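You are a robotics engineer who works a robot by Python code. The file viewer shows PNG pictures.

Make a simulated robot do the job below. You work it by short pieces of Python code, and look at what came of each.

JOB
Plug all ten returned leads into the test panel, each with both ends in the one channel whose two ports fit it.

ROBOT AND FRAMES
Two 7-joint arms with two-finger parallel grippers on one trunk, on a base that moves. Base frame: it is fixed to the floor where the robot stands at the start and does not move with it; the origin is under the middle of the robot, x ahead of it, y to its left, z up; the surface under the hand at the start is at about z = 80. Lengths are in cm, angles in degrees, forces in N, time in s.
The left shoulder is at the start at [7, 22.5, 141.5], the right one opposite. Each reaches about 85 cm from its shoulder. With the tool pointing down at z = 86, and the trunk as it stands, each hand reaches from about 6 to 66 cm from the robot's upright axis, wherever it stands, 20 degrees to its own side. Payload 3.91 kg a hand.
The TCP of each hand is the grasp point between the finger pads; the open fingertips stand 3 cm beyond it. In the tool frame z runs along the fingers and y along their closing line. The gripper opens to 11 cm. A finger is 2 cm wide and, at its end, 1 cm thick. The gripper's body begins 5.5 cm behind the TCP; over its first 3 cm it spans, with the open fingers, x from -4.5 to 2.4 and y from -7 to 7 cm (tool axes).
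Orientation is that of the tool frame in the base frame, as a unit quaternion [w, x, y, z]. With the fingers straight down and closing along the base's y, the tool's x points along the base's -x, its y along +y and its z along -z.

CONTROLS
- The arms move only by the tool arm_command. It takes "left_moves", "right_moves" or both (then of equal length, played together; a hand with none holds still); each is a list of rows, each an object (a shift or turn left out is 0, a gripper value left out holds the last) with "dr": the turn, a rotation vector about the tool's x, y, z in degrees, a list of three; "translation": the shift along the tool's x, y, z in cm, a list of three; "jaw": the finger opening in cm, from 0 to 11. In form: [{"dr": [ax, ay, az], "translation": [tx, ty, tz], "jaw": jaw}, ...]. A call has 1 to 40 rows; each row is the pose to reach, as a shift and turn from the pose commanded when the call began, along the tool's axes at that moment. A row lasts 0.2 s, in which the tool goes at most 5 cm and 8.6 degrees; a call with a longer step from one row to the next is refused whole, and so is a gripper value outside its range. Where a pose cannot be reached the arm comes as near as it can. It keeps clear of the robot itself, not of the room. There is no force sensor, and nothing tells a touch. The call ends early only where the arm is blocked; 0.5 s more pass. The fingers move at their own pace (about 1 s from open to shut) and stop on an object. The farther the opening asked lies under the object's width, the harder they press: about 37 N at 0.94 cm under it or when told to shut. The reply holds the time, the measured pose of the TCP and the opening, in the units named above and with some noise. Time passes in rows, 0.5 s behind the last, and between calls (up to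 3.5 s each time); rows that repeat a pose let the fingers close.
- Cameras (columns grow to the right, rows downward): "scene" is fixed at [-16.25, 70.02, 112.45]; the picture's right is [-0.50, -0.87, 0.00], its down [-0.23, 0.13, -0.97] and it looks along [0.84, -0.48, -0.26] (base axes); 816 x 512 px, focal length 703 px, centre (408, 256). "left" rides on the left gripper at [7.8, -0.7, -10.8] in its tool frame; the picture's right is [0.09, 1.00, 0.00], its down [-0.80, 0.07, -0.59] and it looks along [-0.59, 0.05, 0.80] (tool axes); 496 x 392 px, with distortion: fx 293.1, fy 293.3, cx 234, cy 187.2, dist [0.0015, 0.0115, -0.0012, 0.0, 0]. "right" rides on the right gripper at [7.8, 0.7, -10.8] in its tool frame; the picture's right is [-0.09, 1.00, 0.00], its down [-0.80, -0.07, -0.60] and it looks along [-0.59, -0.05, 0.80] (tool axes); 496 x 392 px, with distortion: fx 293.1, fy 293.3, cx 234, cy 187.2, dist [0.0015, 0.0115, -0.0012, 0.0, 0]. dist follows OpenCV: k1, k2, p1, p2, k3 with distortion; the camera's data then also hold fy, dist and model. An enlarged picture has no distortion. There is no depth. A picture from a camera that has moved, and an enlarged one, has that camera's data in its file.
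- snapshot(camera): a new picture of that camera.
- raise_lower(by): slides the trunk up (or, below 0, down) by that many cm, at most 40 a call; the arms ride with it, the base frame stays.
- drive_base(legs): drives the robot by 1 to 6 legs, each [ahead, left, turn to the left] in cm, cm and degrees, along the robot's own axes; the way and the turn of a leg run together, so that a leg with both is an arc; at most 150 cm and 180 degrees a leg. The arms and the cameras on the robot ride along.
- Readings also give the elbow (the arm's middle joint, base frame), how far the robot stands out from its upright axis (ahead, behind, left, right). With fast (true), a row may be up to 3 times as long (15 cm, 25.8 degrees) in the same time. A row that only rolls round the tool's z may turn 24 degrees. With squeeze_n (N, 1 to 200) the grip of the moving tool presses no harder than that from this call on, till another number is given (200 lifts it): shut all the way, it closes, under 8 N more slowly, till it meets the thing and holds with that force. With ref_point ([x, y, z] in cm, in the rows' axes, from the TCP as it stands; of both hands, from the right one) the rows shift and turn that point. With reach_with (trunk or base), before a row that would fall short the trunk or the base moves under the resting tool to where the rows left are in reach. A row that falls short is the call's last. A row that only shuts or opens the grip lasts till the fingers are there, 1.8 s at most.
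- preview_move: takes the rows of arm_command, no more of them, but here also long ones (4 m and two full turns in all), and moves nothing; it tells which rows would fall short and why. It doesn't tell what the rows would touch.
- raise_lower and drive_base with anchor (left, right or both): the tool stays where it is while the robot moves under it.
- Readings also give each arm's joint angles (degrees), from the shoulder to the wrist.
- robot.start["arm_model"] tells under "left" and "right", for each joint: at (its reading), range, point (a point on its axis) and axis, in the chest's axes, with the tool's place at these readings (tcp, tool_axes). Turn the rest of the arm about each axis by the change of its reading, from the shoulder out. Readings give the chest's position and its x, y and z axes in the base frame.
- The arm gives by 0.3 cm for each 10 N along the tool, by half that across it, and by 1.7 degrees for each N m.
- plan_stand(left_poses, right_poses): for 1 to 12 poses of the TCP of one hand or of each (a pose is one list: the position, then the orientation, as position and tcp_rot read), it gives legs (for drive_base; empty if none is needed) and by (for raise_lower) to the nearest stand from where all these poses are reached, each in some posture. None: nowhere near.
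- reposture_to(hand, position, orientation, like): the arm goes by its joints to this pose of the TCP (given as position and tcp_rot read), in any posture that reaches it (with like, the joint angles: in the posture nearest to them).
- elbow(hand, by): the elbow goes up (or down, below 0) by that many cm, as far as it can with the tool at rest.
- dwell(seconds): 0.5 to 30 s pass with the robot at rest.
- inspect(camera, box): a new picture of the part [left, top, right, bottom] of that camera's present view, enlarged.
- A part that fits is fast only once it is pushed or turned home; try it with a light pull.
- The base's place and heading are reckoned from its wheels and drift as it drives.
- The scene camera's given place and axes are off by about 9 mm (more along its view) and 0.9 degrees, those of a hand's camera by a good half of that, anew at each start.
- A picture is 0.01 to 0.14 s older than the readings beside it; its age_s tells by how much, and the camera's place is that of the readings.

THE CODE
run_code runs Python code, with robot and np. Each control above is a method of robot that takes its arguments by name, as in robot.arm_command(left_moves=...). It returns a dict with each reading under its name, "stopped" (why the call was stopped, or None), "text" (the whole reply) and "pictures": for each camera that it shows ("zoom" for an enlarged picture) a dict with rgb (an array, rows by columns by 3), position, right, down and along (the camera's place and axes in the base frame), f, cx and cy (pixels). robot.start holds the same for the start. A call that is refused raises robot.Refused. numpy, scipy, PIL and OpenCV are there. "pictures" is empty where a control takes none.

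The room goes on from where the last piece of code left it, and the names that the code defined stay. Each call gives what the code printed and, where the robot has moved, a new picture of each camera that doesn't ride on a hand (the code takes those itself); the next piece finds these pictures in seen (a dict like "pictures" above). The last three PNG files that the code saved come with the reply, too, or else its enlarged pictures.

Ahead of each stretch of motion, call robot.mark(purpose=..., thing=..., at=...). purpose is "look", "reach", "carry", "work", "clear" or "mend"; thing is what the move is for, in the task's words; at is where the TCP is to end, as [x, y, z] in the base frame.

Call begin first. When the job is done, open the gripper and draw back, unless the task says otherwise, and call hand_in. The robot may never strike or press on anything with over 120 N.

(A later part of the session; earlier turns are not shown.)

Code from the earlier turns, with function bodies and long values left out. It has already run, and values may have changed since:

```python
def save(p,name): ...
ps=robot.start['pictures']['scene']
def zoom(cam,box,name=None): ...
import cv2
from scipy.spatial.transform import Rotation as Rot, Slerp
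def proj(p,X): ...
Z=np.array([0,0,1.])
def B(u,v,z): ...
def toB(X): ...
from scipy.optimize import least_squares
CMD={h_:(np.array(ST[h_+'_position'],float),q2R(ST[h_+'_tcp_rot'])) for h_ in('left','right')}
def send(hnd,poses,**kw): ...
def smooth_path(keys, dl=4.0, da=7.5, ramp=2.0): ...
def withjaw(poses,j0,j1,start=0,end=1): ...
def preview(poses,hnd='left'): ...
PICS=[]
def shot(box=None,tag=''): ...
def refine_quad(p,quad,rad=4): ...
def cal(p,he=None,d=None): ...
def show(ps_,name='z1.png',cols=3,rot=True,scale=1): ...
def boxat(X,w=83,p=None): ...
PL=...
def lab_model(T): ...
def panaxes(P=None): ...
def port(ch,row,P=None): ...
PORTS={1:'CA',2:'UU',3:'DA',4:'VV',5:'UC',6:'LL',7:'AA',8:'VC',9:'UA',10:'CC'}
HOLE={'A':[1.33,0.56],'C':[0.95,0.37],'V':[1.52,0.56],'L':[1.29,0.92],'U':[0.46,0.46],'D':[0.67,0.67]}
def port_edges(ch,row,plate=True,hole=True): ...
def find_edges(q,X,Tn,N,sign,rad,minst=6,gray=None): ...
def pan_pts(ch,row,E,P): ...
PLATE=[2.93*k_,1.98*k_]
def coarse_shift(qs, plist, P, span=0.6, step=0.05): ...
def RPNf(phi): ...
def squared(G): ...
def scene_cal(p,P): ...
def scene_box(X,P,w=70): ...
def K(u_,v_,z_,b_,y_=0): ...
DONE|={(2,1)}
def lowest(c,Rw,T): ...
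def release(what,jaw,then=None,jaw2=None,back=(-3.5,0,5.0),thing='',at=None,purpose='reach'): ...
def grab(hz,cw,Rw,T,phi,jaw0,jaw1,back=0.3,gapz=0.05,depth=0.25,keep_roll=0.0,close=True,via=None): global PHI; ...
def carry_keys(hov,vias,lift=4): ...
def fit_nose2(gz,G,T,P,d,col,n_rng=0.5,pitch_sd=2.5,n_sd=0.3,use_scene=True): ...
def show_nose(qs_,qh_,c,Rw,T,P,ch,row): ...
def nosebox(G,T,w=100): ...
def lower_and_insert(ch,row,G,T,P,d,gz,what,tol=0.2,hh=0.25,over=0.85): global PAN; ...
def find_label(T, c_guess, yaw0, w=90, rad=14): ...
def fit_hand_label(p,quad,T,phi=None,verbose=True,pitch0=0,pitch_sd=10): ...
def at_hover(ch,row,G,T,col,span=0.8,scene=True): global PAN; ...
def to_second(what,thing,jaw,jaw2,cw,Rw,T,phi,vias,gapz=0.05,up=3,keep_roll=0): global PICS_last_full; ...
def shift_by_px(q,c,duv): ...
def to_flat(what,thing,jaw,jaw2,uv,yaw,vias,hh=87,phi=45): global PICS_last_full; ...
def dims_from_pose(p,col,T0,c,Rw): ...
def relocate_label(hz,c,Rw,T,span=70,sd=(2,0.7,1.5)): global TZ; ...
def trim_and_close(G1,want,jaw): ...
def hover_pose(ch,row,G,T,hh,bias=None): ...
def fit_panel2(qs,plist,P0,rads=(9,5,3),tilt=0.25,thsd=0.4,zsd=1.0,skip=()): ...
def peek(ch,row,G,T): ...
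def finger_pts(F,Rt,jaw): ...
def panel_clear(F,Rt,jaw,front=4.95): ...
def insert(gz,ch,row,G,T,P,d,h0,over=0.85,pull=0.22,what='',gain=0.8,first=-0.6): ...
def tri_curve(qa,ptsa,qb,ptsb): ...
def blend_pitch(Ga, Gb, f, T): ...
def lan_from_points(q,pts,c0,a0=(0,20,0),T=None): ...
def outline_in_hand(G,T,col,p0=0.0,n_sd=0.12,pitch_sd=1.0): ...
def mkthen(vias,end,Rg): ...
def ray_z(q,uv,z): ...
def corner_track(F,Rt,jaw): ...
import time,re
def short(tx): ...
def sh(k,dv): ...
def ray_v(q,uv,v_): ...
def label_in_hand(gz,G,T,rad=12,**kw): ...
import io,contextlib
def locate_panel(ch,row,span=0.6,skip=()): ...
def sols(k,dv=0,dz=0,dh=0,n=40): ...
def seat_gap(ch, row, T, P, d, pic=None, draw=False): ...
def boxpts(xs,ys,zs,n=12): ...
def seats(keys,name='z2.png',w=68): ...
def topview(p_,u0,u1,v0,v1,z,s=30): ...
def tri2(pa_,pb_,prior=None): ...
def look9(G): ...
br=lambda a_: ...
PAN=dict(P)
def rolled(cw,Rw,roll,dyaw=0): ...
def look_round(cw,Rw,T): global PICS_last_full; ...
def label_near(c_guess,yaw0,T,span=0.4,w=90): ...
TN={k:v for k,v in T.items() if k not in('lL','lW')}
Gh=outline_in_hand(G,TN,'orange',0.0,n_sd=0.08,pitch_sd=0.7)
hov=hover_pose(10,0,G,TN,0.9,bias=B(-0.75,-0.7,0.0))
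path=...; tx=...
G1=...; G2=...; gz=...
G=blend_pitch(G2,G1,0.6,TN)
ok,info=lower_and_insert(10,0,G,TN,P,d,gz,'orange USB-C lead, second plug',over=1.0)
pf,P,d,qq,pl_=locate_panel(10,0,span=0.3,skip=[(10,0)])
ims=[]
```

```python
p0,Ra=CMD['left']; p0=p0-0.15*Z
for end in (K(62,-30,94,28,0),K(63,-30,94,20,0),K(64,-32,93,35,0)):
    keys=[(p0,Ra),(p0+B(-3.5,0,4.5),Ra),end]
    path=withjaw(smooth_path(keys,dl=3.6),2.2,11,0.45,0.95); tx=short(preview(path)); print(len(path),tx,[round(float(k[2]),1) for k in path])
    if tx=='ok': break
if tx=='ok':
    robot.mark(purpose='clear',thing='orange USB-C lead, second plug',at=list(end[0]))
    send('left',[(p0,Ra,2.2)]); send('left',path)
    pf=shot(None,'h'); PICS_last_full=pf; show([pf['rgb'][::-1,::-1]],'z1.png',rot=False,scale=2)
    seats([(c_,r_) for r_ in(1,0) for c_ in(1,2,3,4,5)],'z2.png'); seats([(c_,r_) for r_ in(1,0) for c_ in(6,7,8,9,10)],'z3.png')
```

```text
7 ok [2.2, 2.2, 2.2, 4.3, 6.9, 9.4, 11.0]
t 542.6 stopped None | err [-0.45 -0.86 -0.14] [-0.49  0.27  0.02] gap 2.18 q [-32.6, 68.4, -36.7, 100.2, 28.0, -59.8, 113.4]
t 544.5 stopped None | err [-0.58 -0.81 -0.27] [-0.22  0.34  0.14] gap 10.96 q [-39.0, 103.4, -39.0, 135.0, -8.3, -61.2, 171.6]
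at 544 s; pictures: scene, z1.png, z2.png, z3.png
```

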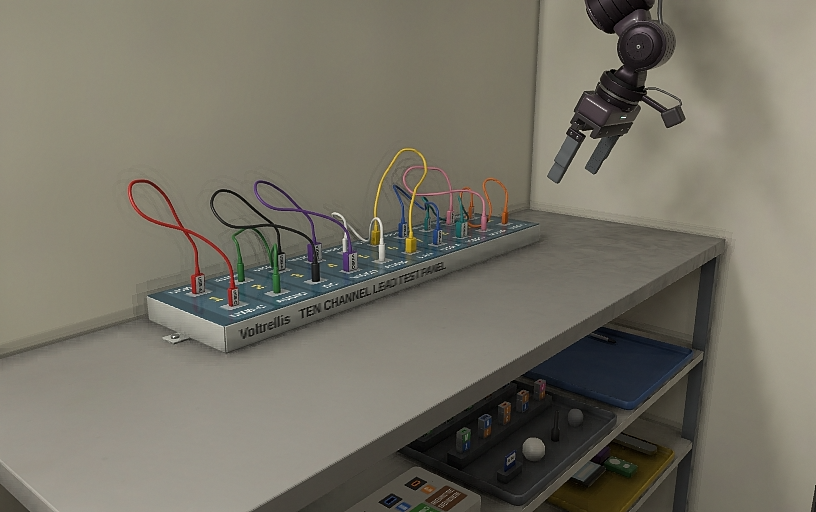

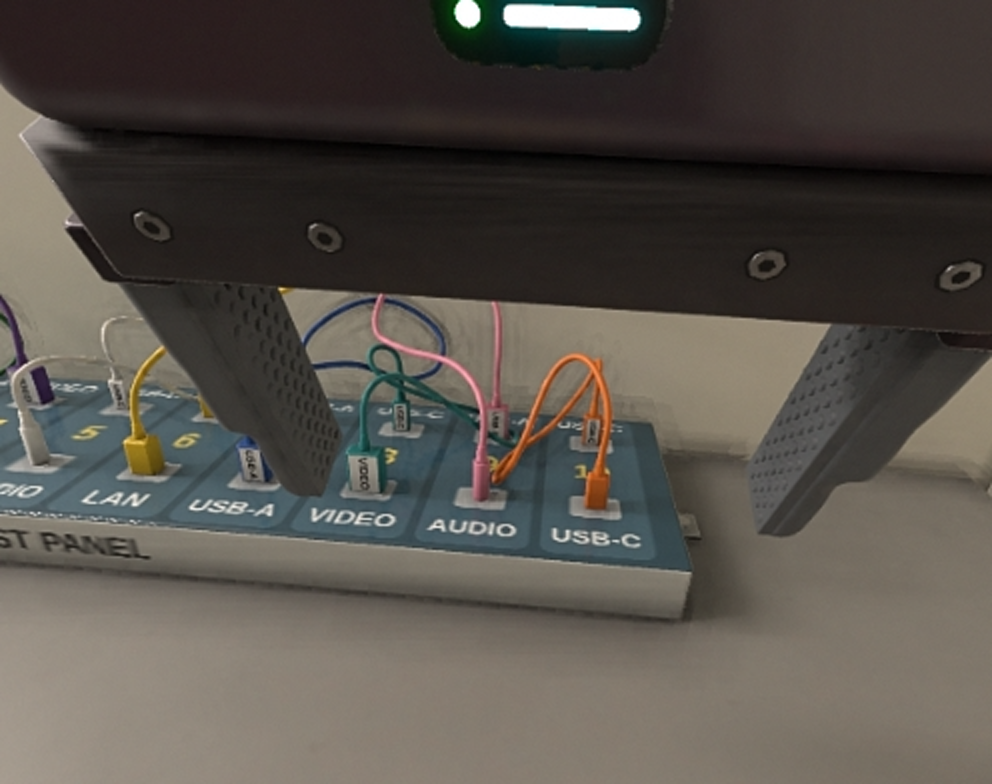

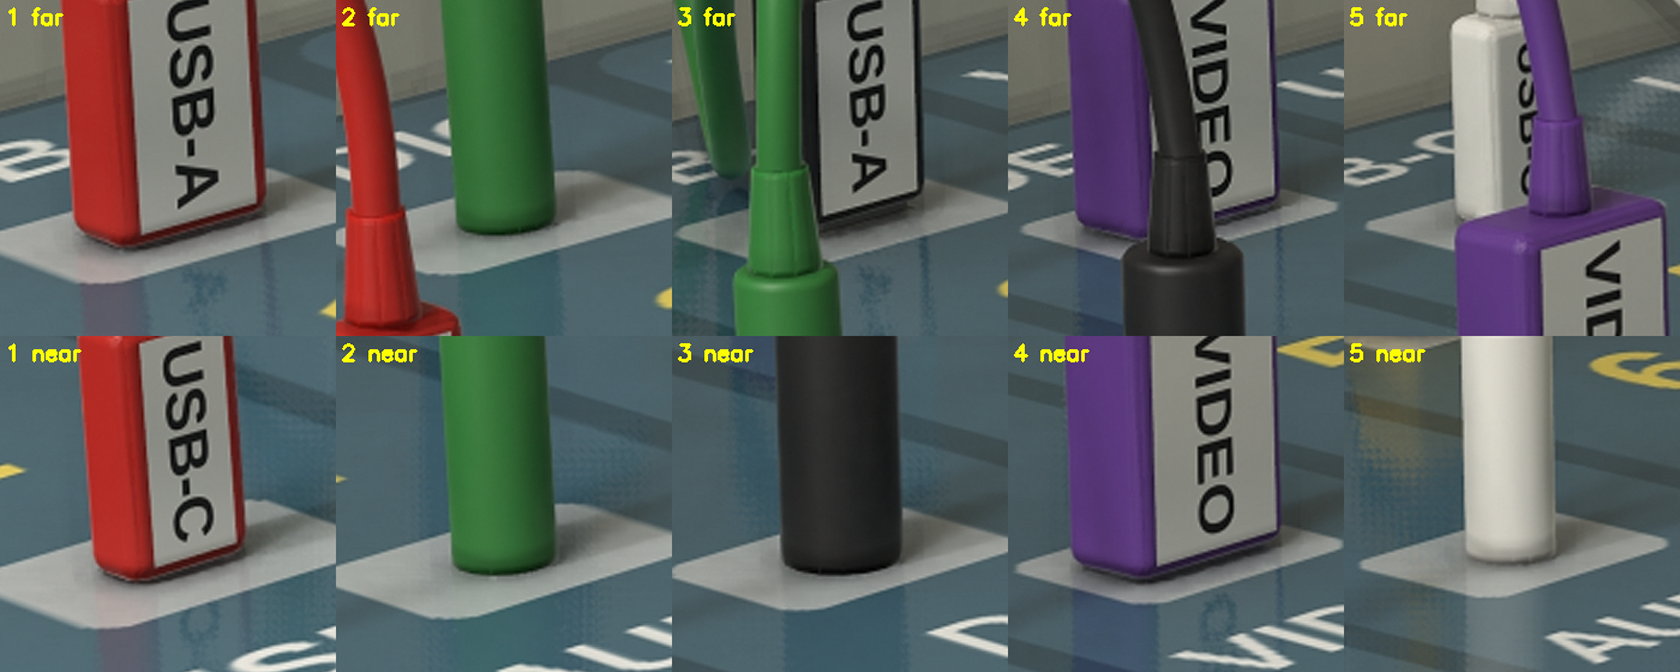

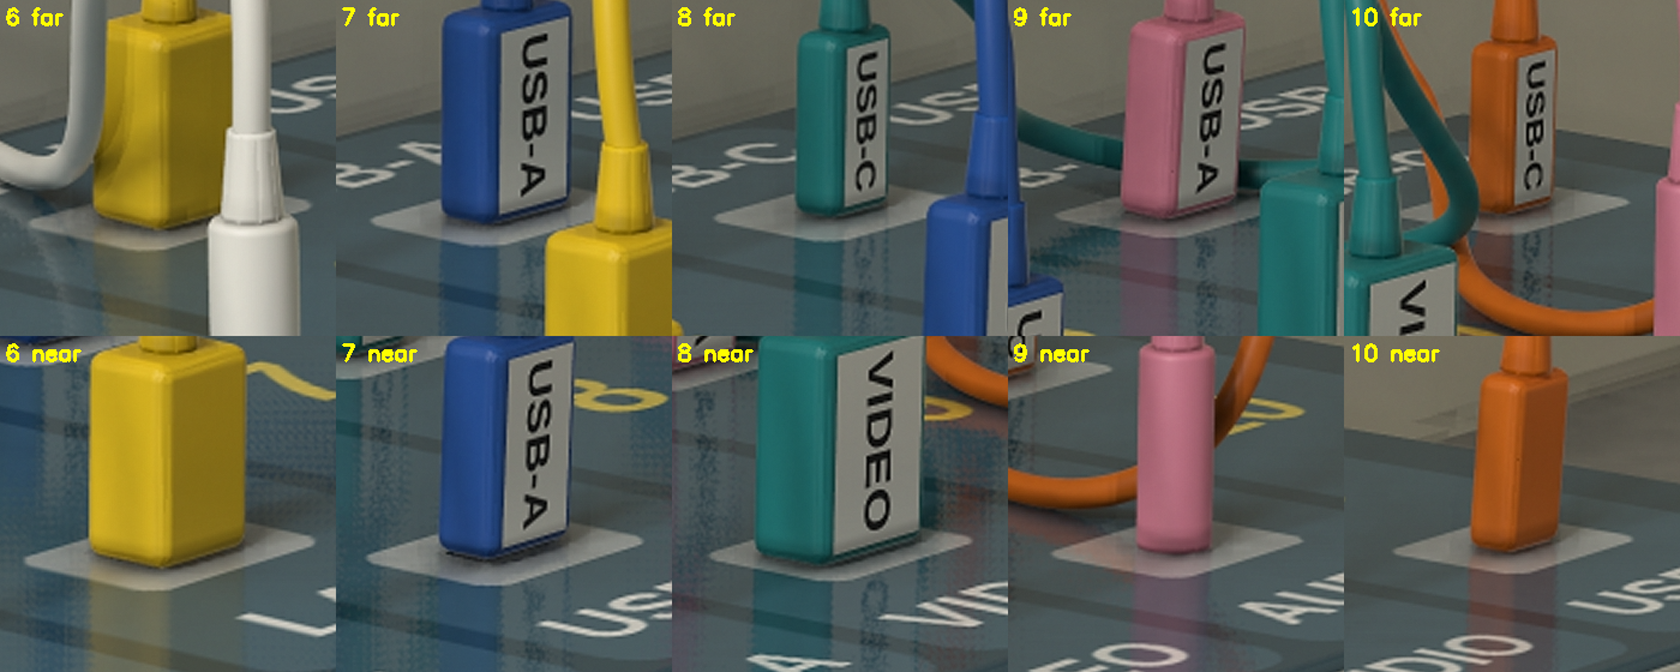

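```python
seats([(7,0),(7,1),(3,1),(3,0),(1,1),(9,1),(6,0),(8,0)],'z1.png',w=68)
PICS_last_full=shot(None,'end')
save(PICS_last_full,'z2.png')
p=robot.snapshot(camera='scene')['pictures']['scene']; save(p,'z3.png')
```

```text
at 544 s; pictures: z1.png, z2.png, z3.png
```

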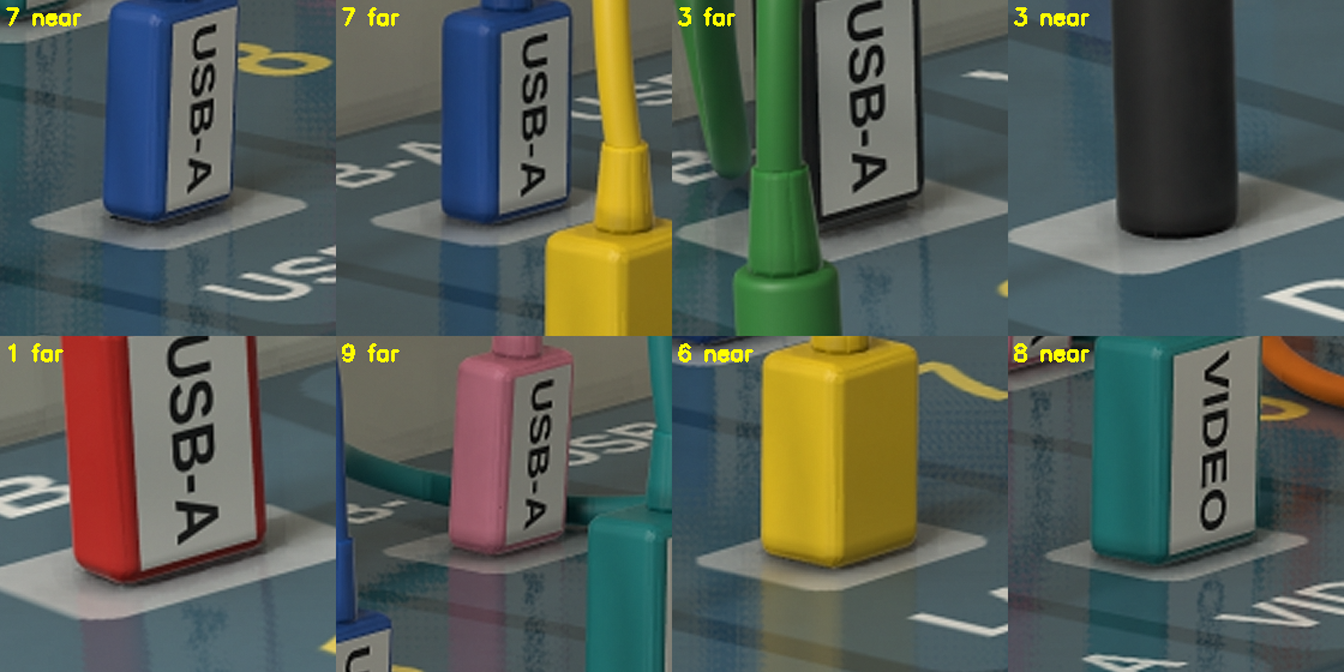

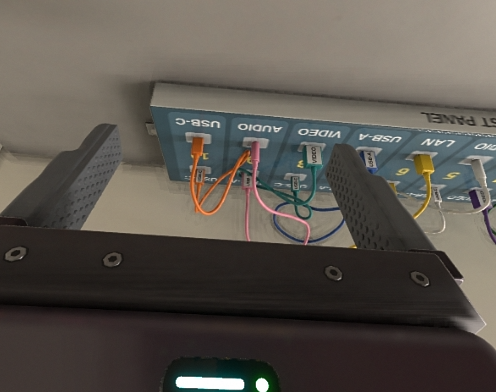

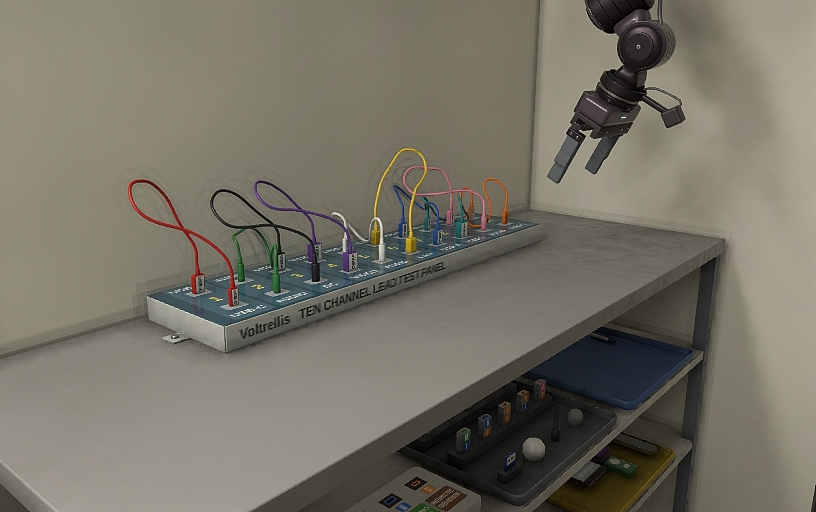

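```python
ims=[]
for k in [(7,0),(7,1),(3,1),(1,1),(9,1),(8,0)]:
    acc=0
    for j in range(4):
        s_=zoom('scene',scene_box(port(*k,PAN)+0.3*Z,PAN,68)); acc=acc+s_['rgb'].astype(np.float32)
    im=(acc/4)[176:336,308:508]
    im=np.clip(255*(im/255)**0.65,0,255).astype(np.uint8)
    im=cv2.resize(im,None,fx=2.6,fy=2.6,interpolation=cv2.INTER_CUBIC)
    cv2.putText(im,'%d %s'%(k[0],'far' if k[1] else 'near'),(4,20),cv2.FONT_HERSHEY_SIMPLEX,0.6,(255,255,0),2); ims.append(im)
    print(k,s_['f'],np.linalg.norm(port(*k,PAN)-scene_cal(ps,PAN)['position']), s_['f']/np.linalg.norm(port(*k,PAN)-scene_cal(ps,PAN)['position'])*2.6,'px/cm')
show(ims,'z1.png',cols=3,rot=False)
h=shot(boxat(port(7,0,PAN)+1.0*Z,83),'s'); show([h],'z2.png',scale=2)
```

```text
(7, 0) 8433.7 111.36422310183384 196.90004014977876 px/cm
(7, 1) 8433.7 115.82470070132148 189.317303366447 px/cm
(3, 1) 8433.7 98.4199337706628 222.79653277450416 px/cm
(1, 1) 8433.7 91.22483895221262 240.36896367103046 px/cm
(9, 1) 8440.3 125.61738374968338 174.69540715582139 px/cm
(8, 0) 8433.7 116.37230134618497 188.42645325685876 px/cm
at 544 s; pictures: z1.png, z2.png
```

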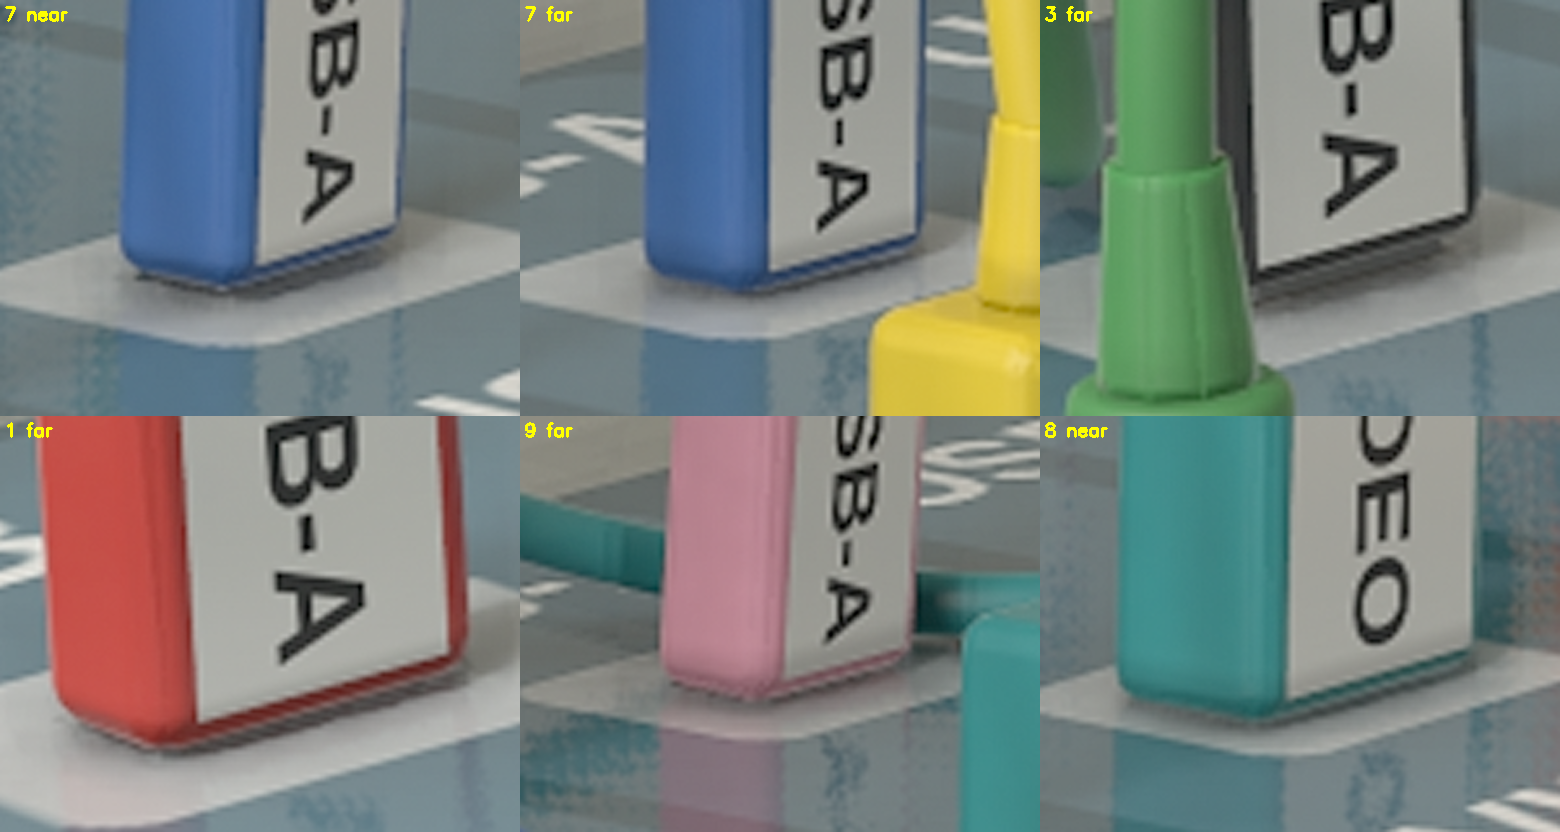

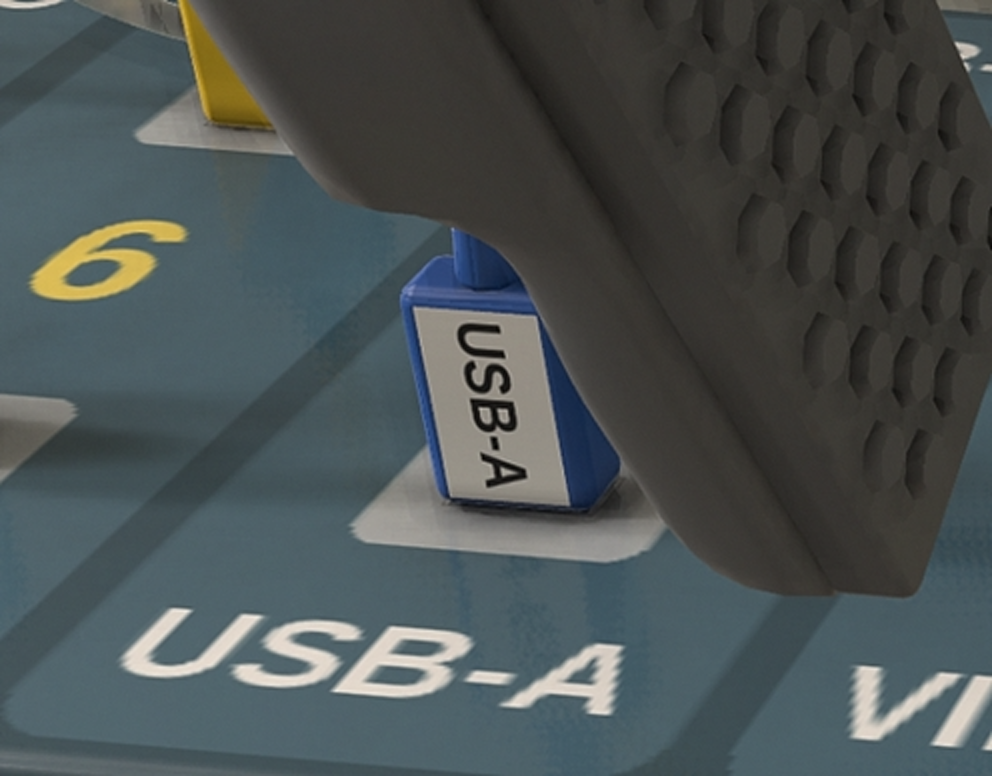

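```python
print(DONE)
try:
    pf,P,d,qq,pl_=locate_panel(8,0)
    for k in [(7,0),(8,0),(9,1),(8,1)]:
        T_={(7,0):PL['A'],(9,1):PL['A']}.get(k)
        if T_ is not None: seat_gap(*k,T_,P,d)
except Exception as e: print('err',e)
print(PL.keys())
```

```text
{(4, 0), (3, 1), (5, 1), (8, 0), (10, 0), (1, 0), (7, 1), (3, 0), (5, 0), (9, 1), (2, 1), (6, 1), (7, 0), (4, 1), (9, 0), (8, 1), (1, 1), (2, 0), (10, 1), (6, 0)}
  camTCP err [-0.86 -0.39 -0.24] [-0.33  0.37  0.09]
  panel {'th': 20.38, 'u0': 75.23, 'v0': 24.23, 'z': 83.16} tilt [ 0.21 -0.15] med 0.58 [(8, 0, 24), (8, 1, 25), (7, 0, 19), (9, 0, 25), (9, 1, 14), (6, 0, 23), (6, 1, 14), (10, 0, 25), (10, 1, 23)]
  seat (7, 0) gap 0.059 side [-0.02  0.02] roll,pitch,yaw [-0.9  0.5 -0.1] res 0.2
  seat (9, 1) gap 0.189 side [ 0.08 -0.03] roll,pitch,yaw [ 5.8  7.  -0.6] res 1.9
dict_keys(['A', 'C', 'V', 'U', 'D', 'L'])
at 544 s; pictures: 2348_zoom.png, 2349_zoom.png, 2350_zoom.png
```

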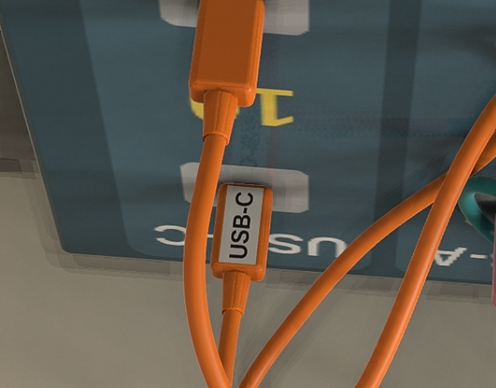

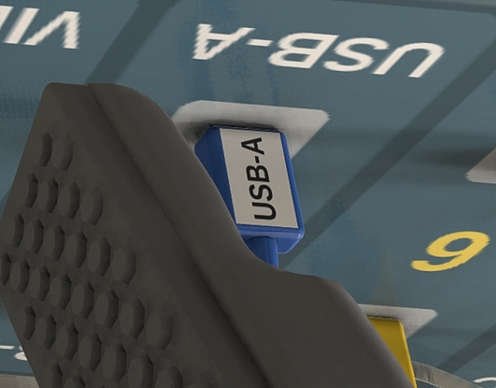

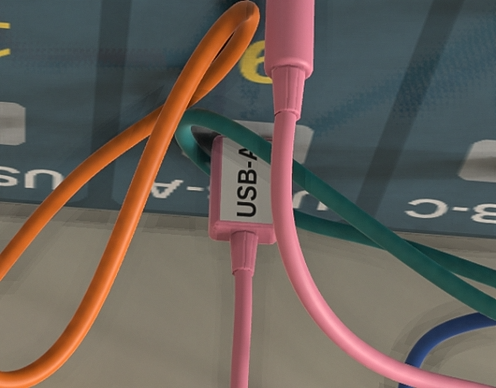

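```python
print(PORTS,PLATE,HOLE)
def scene_seat(k,T,n=3,draw=None):
    acc=0
    for j in range(n):
        s_=zoom('scene',scene_box(port(*k,PAN)+1.0*Z,PAN,68)); acc=acc+s_['rgb'].astype(np.float32)
    s_=dict(s_); s_['rgb']=(acc/n).astype(np.uint8)
    q=scene_cal(s_,PAN); Uu,Vv=panaxes(PAN); Ri=np.array([-Z,-Vv,-Uu]).T
    E=port_edges(*k,hole=False)
    m=((E[:,2]<0))|((E[:,3]>0))|((E[:,3]<0)&(E[:,0]<-0.1)); E=E[m]
    X,Tn,N=pan_pts(*k,E,PAN); sh=np.zeros(2)
    for rad in(8,5,3):
        q2=dict(q); q2['cx']=q['cx']+sh[0]; q2['cy']=q['cy']+sh[1]
        e_,n2,ok=find_edges(q2,X,Tn,N,E[:,4],rad,minst=3)
        uv=proj(q2,X)[0]
        s=least_squares(lambda x:np.r_[((uv+x-e_)*n2).sum(1)[ok]/0.5,x*0.05],np.zeros(2),loss='cauchy'); sh=sh+s.x
    q2=dict(q); q2['cx']=q['cx']+sh[0]; q2['cy']=q['cy']+sh[1]
    c0=port(*k,PAN)+Z*T['L']/2; lm=lab_model(T)
    qd=refine_quad(s_,refine_quad(s_,proj(q2,c0+lm@Ri.T)[0],9),3)
    pv=np.array([T['L']/2+T['l']/2,0,0])
    def mk(x):
        Rn=Ri@Rot.from_rotvec(np.radians(x[3:])).as_matrix(); return c0+Ri@(pv+x[:3])-Rn@pv,Rn
    s2=least_squares(lambda x:np.r_[((proj(q2,mk(x)[0]+lm@mk(x)[1].T)[0]-qd)/0.5).ravel(),x[1:3]/0.04,x[3:]/3],np.zeros(6)); x=s2.x
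    print(k,'shift',sh.round(1),ok.sum(),'med',np.median(np.abs(s.fun[:-2]*0.5)).round(2),'gap',round(-x[0],3),'side',x[1:3].round(2),'rpy',x[3:].round(1),'res',np.abs(s2.fun[:8]*0.5).max().round(1))
    im=cv2.resize(s_['rgb'][106:406,258:558],None,fx=1.4,fy=1.4,interpolation=cv2.INTER_CUBIC)
    for p_ in e_[ok]: cv2.circle(im,tuple(((p_-[258,106]+0.5)*1.4).astype(int)),1,(255,0,0),-1)
    for p_ in proj(q2,X)[0]: cv2.circle(im,tuple(((p_-[258,106]+0.5)*1.4).astype(int)),1,(0,255,0),-1)
    for p_ in qd: cv2.circle(im,tuple(((p_-[258,106]+0.5)*1.4).astype(int)),2,(255,0,255),-1)
    cv2.putText(im,'%d %s %.3f'%(k[0],'far' if k[1] else 'near',-x[0]),(4,20),cv2.FONT_HERSHEY_SIMPLEX,0.6,(255,255,0),2)
    return im
ims=[]
for k,t_ in [((1,1),'A'),((3,1),'A'),((7,0),'A'),((7,1),'A'),((9,1),'A'),((1,0),'C'),((4,0),'V'),((8,0),'V')]:
    try: ims.append(scene_seat(k,PL[t_]))
    except Exception as e: print(k,'err',e)
show(ims,'z1.png',cols=4,rot=False)
```

```text
{1: 'CA', 2: 'UU', 3: 'DA', 4: 'VV', 5: 'UC', 6: 'LL', 7: 'AA', 8: 'VC', 9: 'UA', 10: 'CC'} [2.9094900000000004, 1.96614] {'A': [1.33, 0.56], 'C': [0.95, 0.37], 'V': [1.52, 0.56], 'L': [1.29, 0.92], 'U': [0.46, 0.46], 'D': [0.67, 0.67]}
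(1, 1) shift [2.9 0.8] 19 med 0.13 gap 0.005 side [-0.04 -0.01] rpy [-1.5  1.1 -0.7] res 0.6
(3, 1) shift [3.4 0.9] 17 med 0.12 gap 0.108 side [-0.03 -0.01] rpy [ 0.   0.9 -0.3] res 0.7
(7, 0) shift [2.1 1.1] 19 med 0.13 gap 0.051 side [-0.03 -0.01] rpy [-1.4  0.8 -1. ] res 0.9
(7, 1) shift [1.6 0.9] 14 med 0.07 gap 0.008 side [-0.01  0.  ] rpy [ 0.6  0.4 -0.3] res 1.0
(9, 1) shift [2.9 0.9] 13 med 0.13 gap 0.017 side [-0.01 -0.  ] rpy [-0.4  1.8 -0.3] res 0.6
(1, 0) shift [2.5 0.6] 19 med 0.1 gap -0.0 side [-0.02 -0.02] rpy [-0.3 -0.3  0.1] res 0.2
(4, 0) shift [3.7 0.3] 19 med 0.17 gap 0.044 side [-0.05 -0.03] rpy [ 0.3 -0.8 -0.1] res 0.7
(8, 0) shift [2.2 1. ] 19 med 0.17 gap 0.018 side [-0.03 -0.03] rpy [ 1.1 -0.3 -0. ] res 0.7
at 544 s; pictures: z1.png
```

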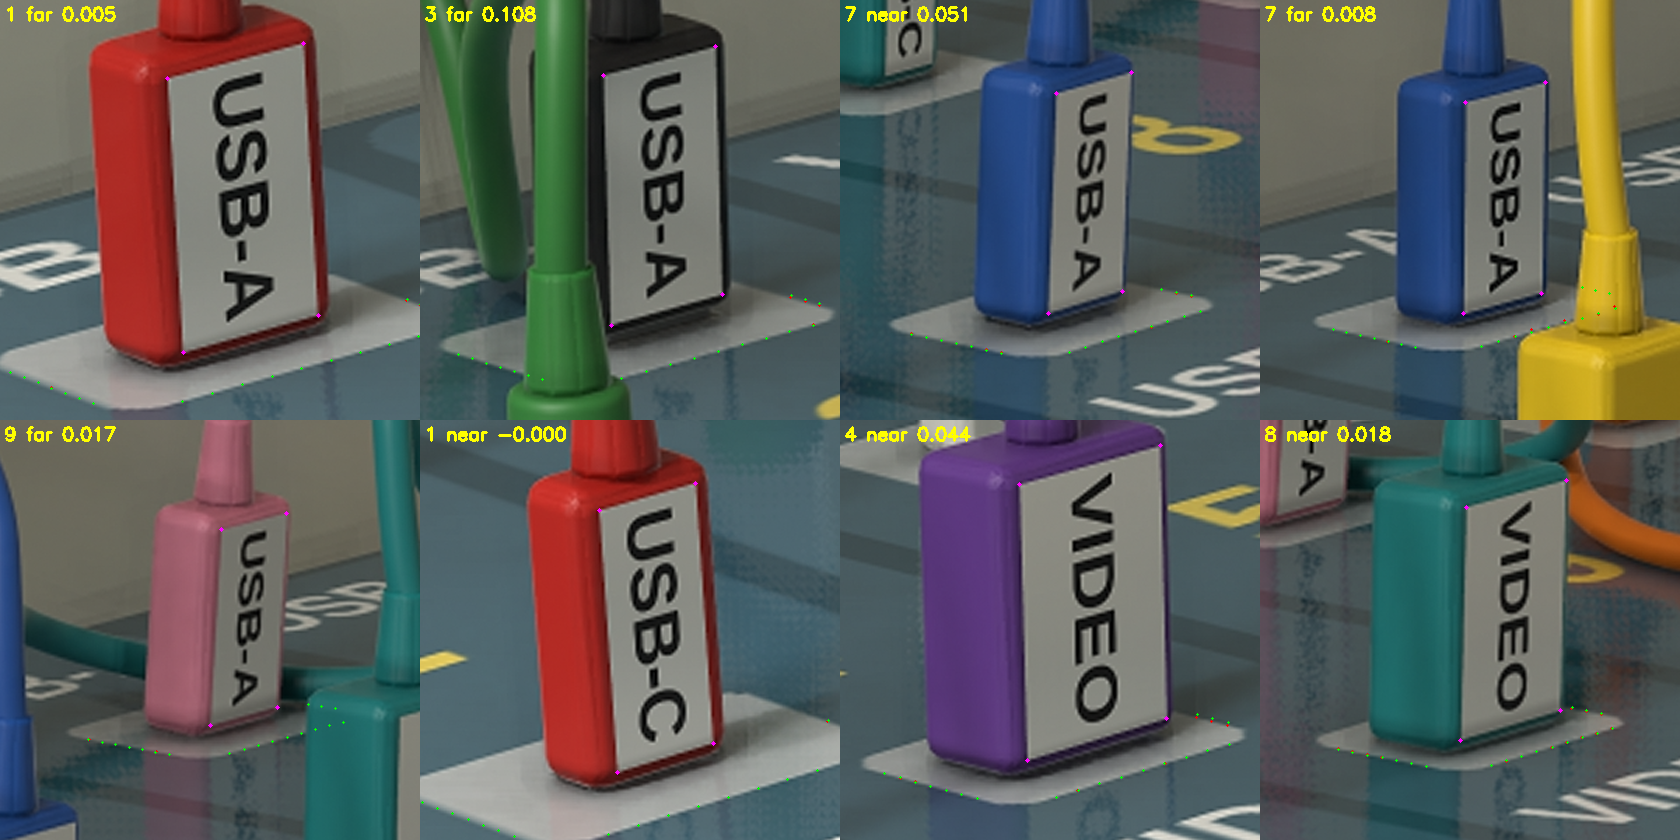

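```python
def bigseat(keys,name):
    ims=[]
    for k in keys:
        acc=0
        for j in range(3):
            s_=zoom('scene',scene_box(port(*k,PAN)+0.3*Z,PAN,68)); acc=acc+s_['rgb'].astype(np.float32)
        im=(acc/3)[186:346,298:518]
        im=np.clip(255*(im/255)**0.7,0,255).astype(np.uint8)
        im=cv2.resize(im,None,fx=2.2,fy=2.2,interpolation=cv2.INTER_CUBIC)
        cv2.putText(im,'%d %s'%(k[0],'far' if k[1] else 'near'),(4,20),cv2.FONT_HERSHEY_SIMPLEX,0.6,(255,255,0),2); ims.append(im)
    show(ims,name,cols=3,rot=False)
bigseat([(2,0),(2,1),(3,0),(5,0),(9,0),(1,0)],'z1.png')
bigseat([(4,0),(4,1),(8,0),(6,0),(6,1),(5,1)],'z2.png')
bigseat([(8,1),(10,0),(10,1)],'z3.png')
```

```text
at 544 s; pictures: z1.png, z2.png, z3.png
```

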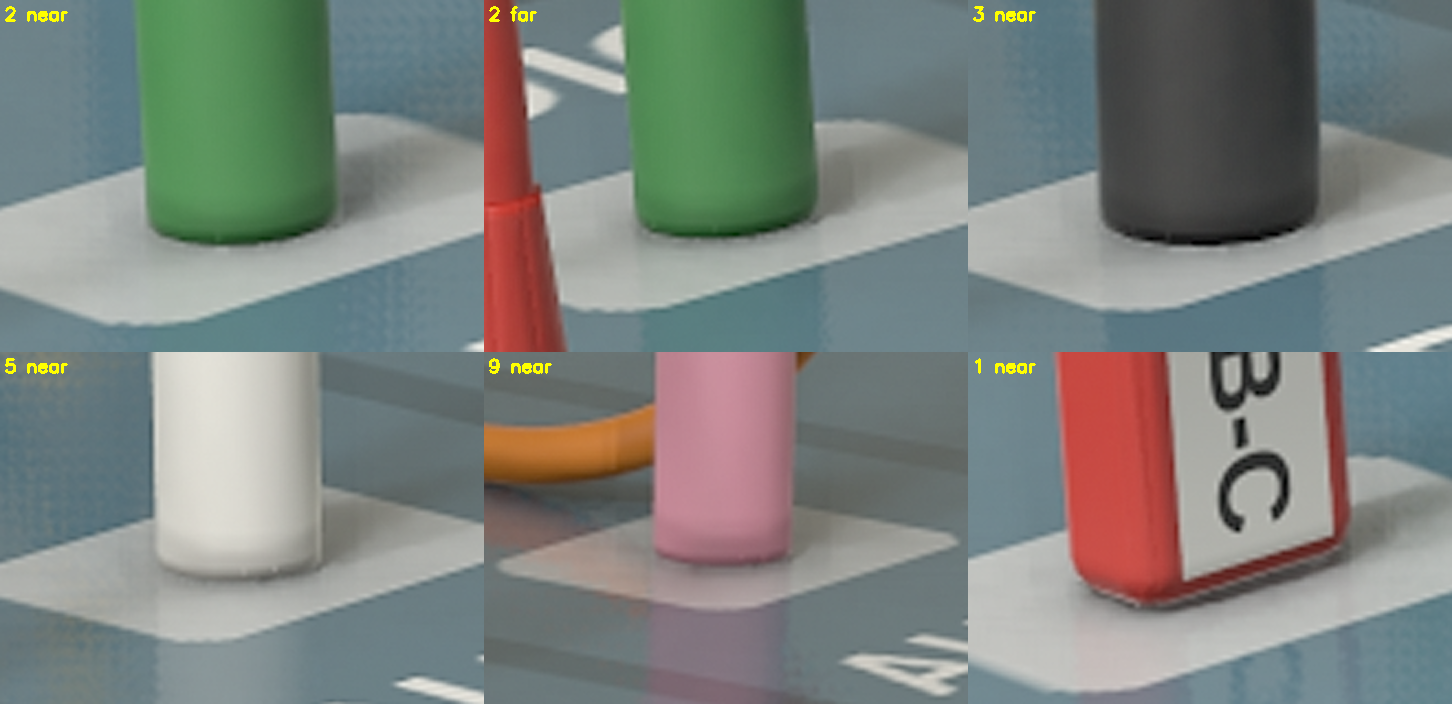

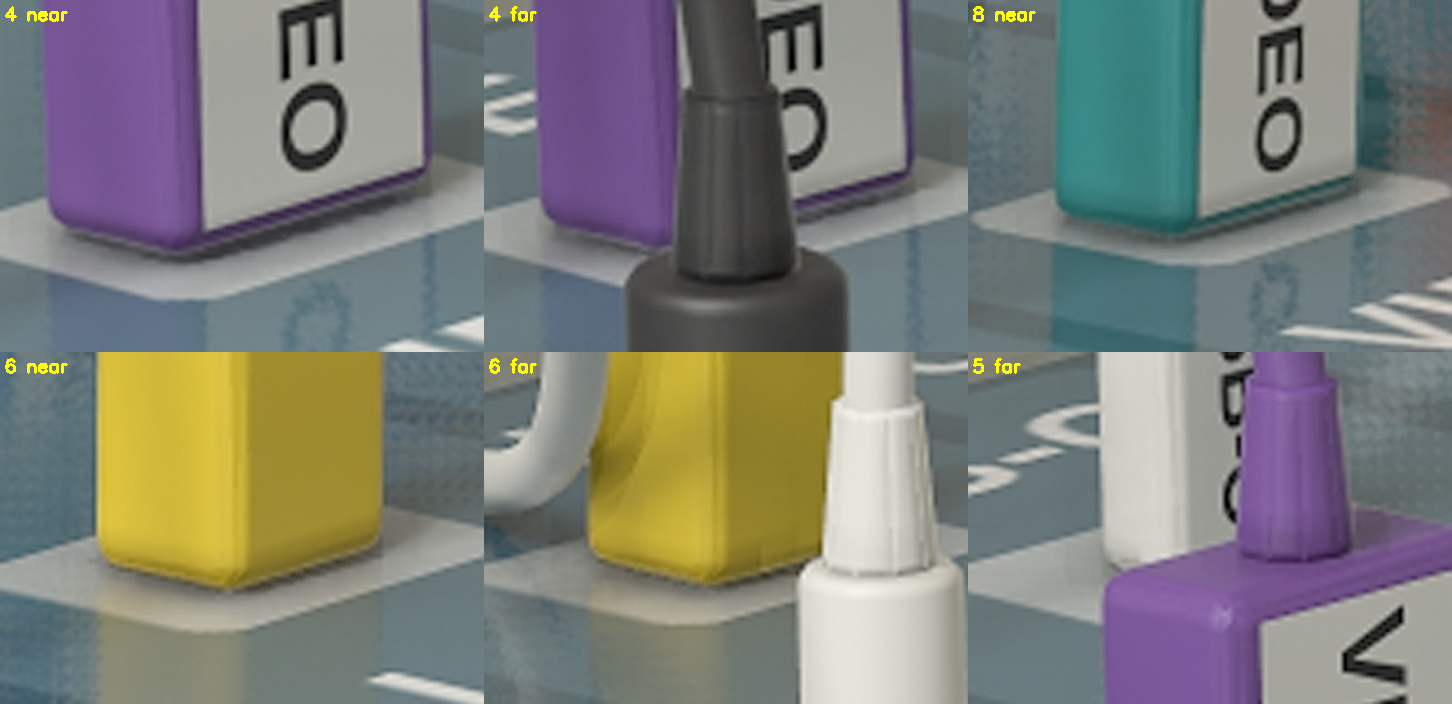

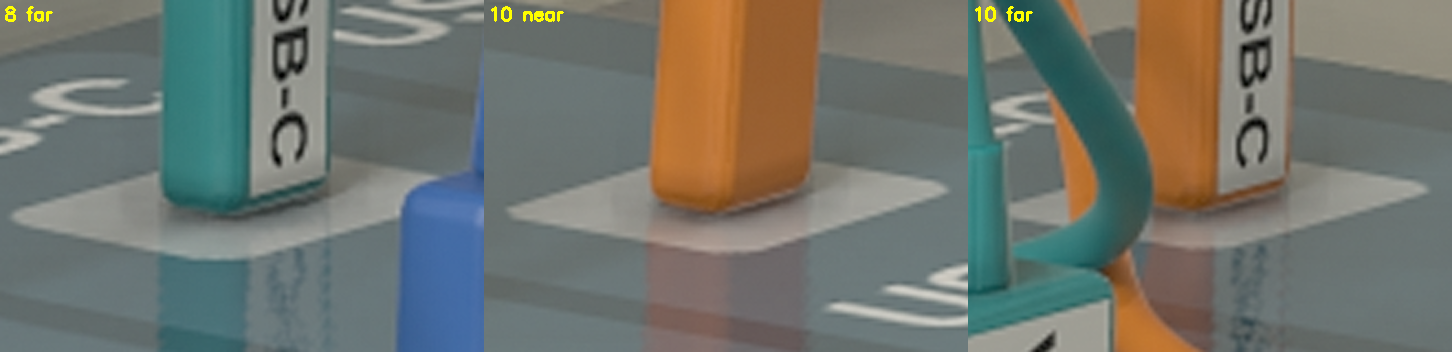

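```python
L=[]
for i,p in enumerate(PICS):
    try:
        q=cal(p); uv,dd=proj(q,port(3,1)+1.0*Z); uv=uv[0]
    except Exception as e: continue
    Hh,Ww=p['rgb'].shape[:2]
    if dd[0]>4 and 40<uv[0]<Ww-40 and 30<uv[1]<Hh-30 and p['f']/dd[0]>30:
        L.append(i); print(i,p['t'],p['tag'],p['stand'],round(p['f']/dd[0]),round(dd[0]),uv.round(0),end=' | ')
print(len(L))
```

```text
54 34.6 chk 1 78 22 [286. 288.] | 61 35.3 chk 1 78 22 [281. 277.] | 75 37.8 chk 1 78 22 [280. 274.] | 99 77.5 chk 3 99 16 [287. 285.] | 106 86.1 chk 3 97 16 [279. 295.] | 119 89.5 chk 3 96 16 [298. 299.] | 135 125.4 chk 3 75 23 [285. 274.] | 145 127.7 chk 3 77 23 [287. 278.] | 159 130.6 chk 3 78 23 [273. 284.] | 168 143.5 chk 3 97 17 [278. 306.] | 174 143.5 g 3 96 17 [271.  73.] | 175 143.5 g 3 87 17 [264. 157.] | 177 144.3 chk 3 96 17 [277. 305.] | 187 146.4  3 88 16 [282. 211.] | 189 147.2  3 88 16 [283. 212.] | 191 147.2 chk 3 96 16 [278. 300.] | 198 147.2 g 3 98 16 [301. 246.] | 208 157.4 chk 3 74 24 [272. 275.] | 216 157.4 g 3 61 24 [265. 302.] | 219 158.2 chk 3 76 23 [289. 268.] | 230 160.0  3 63 23 [257. 322.] | 232 160.5  3 63 23 [257. 337.] | 235 160.5 chk 3 76 23 [278. 285.] | 252 170.9 chk 3 97 17 [289. 310.] | 261 172.2 chk 3 97 17 [274. 293.] | 274 174.6 chk 3 96 16 [277. 310.] | 291 185.3 chk 3 72 24 [272. 281.] | 303 186.0 chk 3 75 23 [272. 268.] | 319 188.5 chk 3 75 23 [278. 279.] | 337 199.4 chk 3 97 17 [303. 304.] | 346 199.4 chk 3 96 17 [306. 292.] | 354 208.7 chk 3 96 17 [271. 292.] | 364 210.0 chk 3 97 17 [279. 298.] | 372 210.0 chk 3 97 17 [280. 298.] | 381 218.6 chk 3 97 17 [280. 297.] | 391 223.5 chk 3 97 17 [279. 297.] | 401 224.8 chk 3 97 17 [282. 298.] | 417 248.7 chk 3 73 24 [273. 272.] | 428 249.5 chk 3 74 24 [274. 274.] | 442 251.5 chk 3 74 24 [270. 275.] | 454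 252.2 chk 3 75 23 [272. 275.] | 41
at 544 s; pictures: none, as the robot has not moved
```

```python
ims=[]
for i in [187,189,191,198,208,252,274,337,381,401,417,454]:
    p=PICS[i]; uv=proj(cal(p),port(3,1)+1.0*Z)[0][0]
    im=np.ascontiguousarray(p['rgb'][::-1,::-1]).copy()
    cv2.putText(im,'%d t%.1f'%(i,p['t']),(4,20),cv2.FONT_HERSHEY_SIMPLEX,0.6,(255,255,0),2); ims.append(im)
show(ims,'z1.png',cols=4,rot=False,scale=0.9)
```

```text
at 544 s; pictures: z1.png
```

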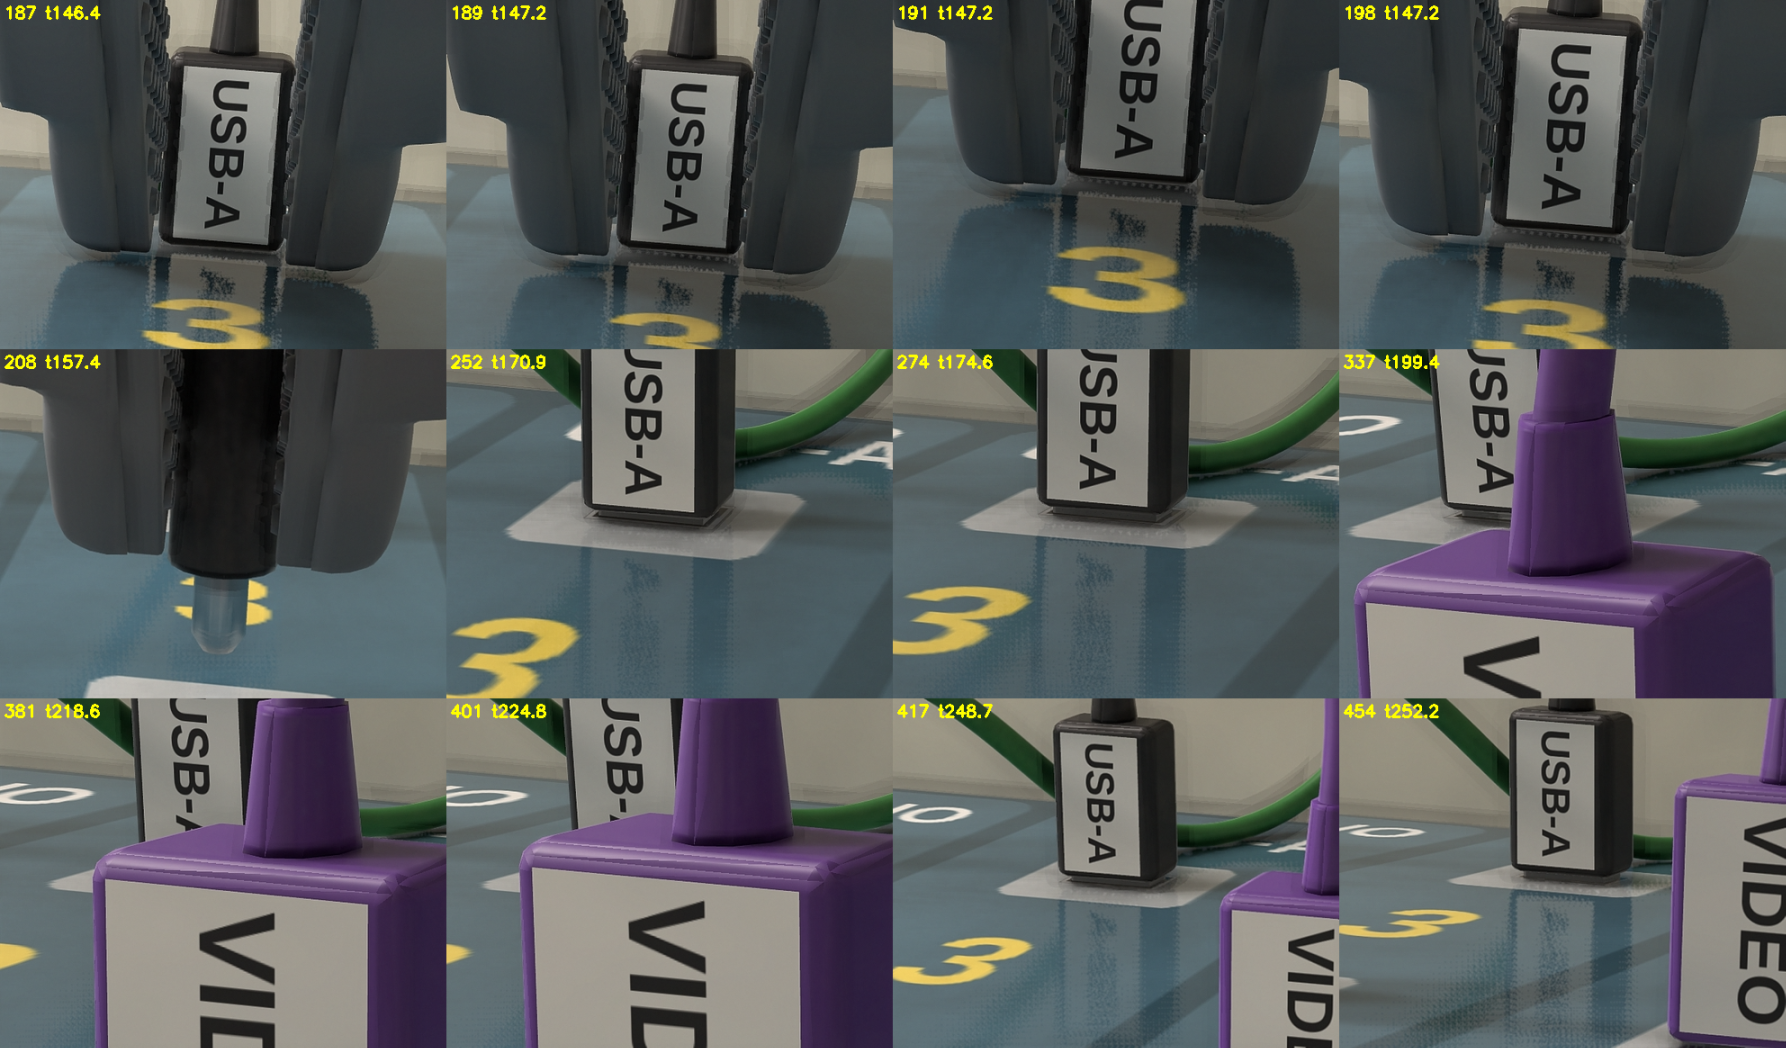

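```python
def old_fit(i0,ch,row):
    # pictures of one panel_shots call starting at full picture i0
    ii=[];j=i0+1
    while j<len(PICS) and PICS[j]['tag']=='chk' and PICS[j]['f']>400 and PICS[j]['t']==PICS[i0]['t']: ii.append(PICS[j]); j+=1
    qs=[cal(p_) for p_ in ii]; pl_=[]
    for q in qs:
        best=min(((np.linalg.norm(proj(q,port(c_,r_))[0][0]-[248,194]),(c_,r_)) for c_ in range(1,11) for r_ in(0,1))); pl_.append(best[1])
    best=None
    for sp in (0.8,0.5,0.3):
        buf=io.StringIO()
        with contextlib.redirect_stdout(buf): res=fit_panel2(qs,pl_,coarse_shift(qs[:3],pl_[:3],PAN,sp))
        tx=buf.getvalue(); n=sum(int(k) for k in re.findall(r'\(\d+, \d, (\d+)\)',tx))
        if best is None or n>best[0]+10: best=(n,res,tx)
    print(best[2],end=''); return best[1]
for i in range(183,202): print(i,PICS[i]['t'],PICS[i]['tag'],round(PICS[i]['f']),toB(PICS[i]['tcp']).round(2))
P_,d_,qq_=old_fit(190,3,1)
for i in(189,198): seat_gap(3,1,PL['A'],P_,d_,PICS[i])
for i in(417,454):
    i0=max(j for j in range(i) if PICS[j]['f']<400 and PICS[j]['tag']=='chk')
    P_,d_,qq_=old_fit(i0,3,1); print(PICS[i]['t']); seat_gap(3,1,PL['A'],P_,d_,PICS[i])
```

```text
183 144.3 chk 1669 [79.22 11.4  87.31]
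184 144.3 lag 293 [79.22 11.4  87.31]
185 145.4 lag 293 [79.23 11.29 86.92]
186 146.4 lag 293 [79.11 11.35 86.15]
187 146.4  1454 [79.11 11.35 86.15]
188 147.2 lag 293 [79.28 11.28 86.29]
189 147.2  1453 [79.28 11.28 86.29]
190 147.2 chk 293 [79.28 11.28 86.29]
191 147.2 chk 1575 [79.28 11.28 86.29]
192 147.2 chk 1039 [79.28 11.28 86.29]
193 147.2 chk 1603 [79.28 11.28 86.29]
194 147.2 chk 1040 [79.28 11.28 86.29]
195 147.2 chk 1552 [79.28 11.28 86.29]
196 147.2 chk 1042 [79.28 11.28 86.29]
197 147.2 chk 1632 [79.28 11.28 86.29]
198 147.2 g 1615 [79.28 11.28 86.29]
199 147.2 b 293 [79.28 11.28 86.29]
200 152.0 h 293 [62.48 25.59 88.41]
201 152.0 h 1530 [62.48 25.59 88.41]
  panel {'th': 20.32, 'u0': 74.87, 'v0': 23.74, 'z': 83.34} tilt [ 0.24 -0.16] med 0.27 [(3, 1, 9), (3, 0, 25), (2, 1, 25), (2, 0, 24), (4, 1, 22), (4, 0, 6), (1, 1, 14)]
  seat (3, 1) gap 0.014 side [-0.01  0.05] roll,pitch,yaw [ 0.4 -1.5  0.4] res 0.3
  seat (3, 1) gap 0.016 side [-0.01  0.05] roll,pitch,yaw [ 0.6 -1.4  0.4] res 0.3
  panel {'th': 20.27, 'u0': 74.94, 'v0': 24.03, 'z': 83.3} tilt [ 0.32 -0.17] med 0.23 [(5, 0, 18), (5, 1, 13), (4, 0, 18), (4, 1, 21), (6, 0, 25), (6, 1, 20), (3, 0, 24), (3, 1, 24), (7, 1, 25)]
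248.7
  seat (3, 1) gap 0.121 side [0.02 0.02] roll,pitch,yaw [0.6 0.7 0.5] res 0.5
  panel {'th': 20.08, 'u0': 74.92, 'v0': 24.16, 'z': 83.4} tilt [ 0.28 -0.34] med 0.23 [(5, 0, 9), (4, 0, 24), (4, 1, 21), (6, 0, 11), (6, 1, 25), (3, 0, 24), (3, 1, 22), (7, 1, 25)]
252.2
  seat (3, 1) gap 0.133 side [0.01 0.06] roll,pitch,yaw [0.5 1.1 0.4] res 0.9
at 544 s; pictures: none, as the robot has not moved
```

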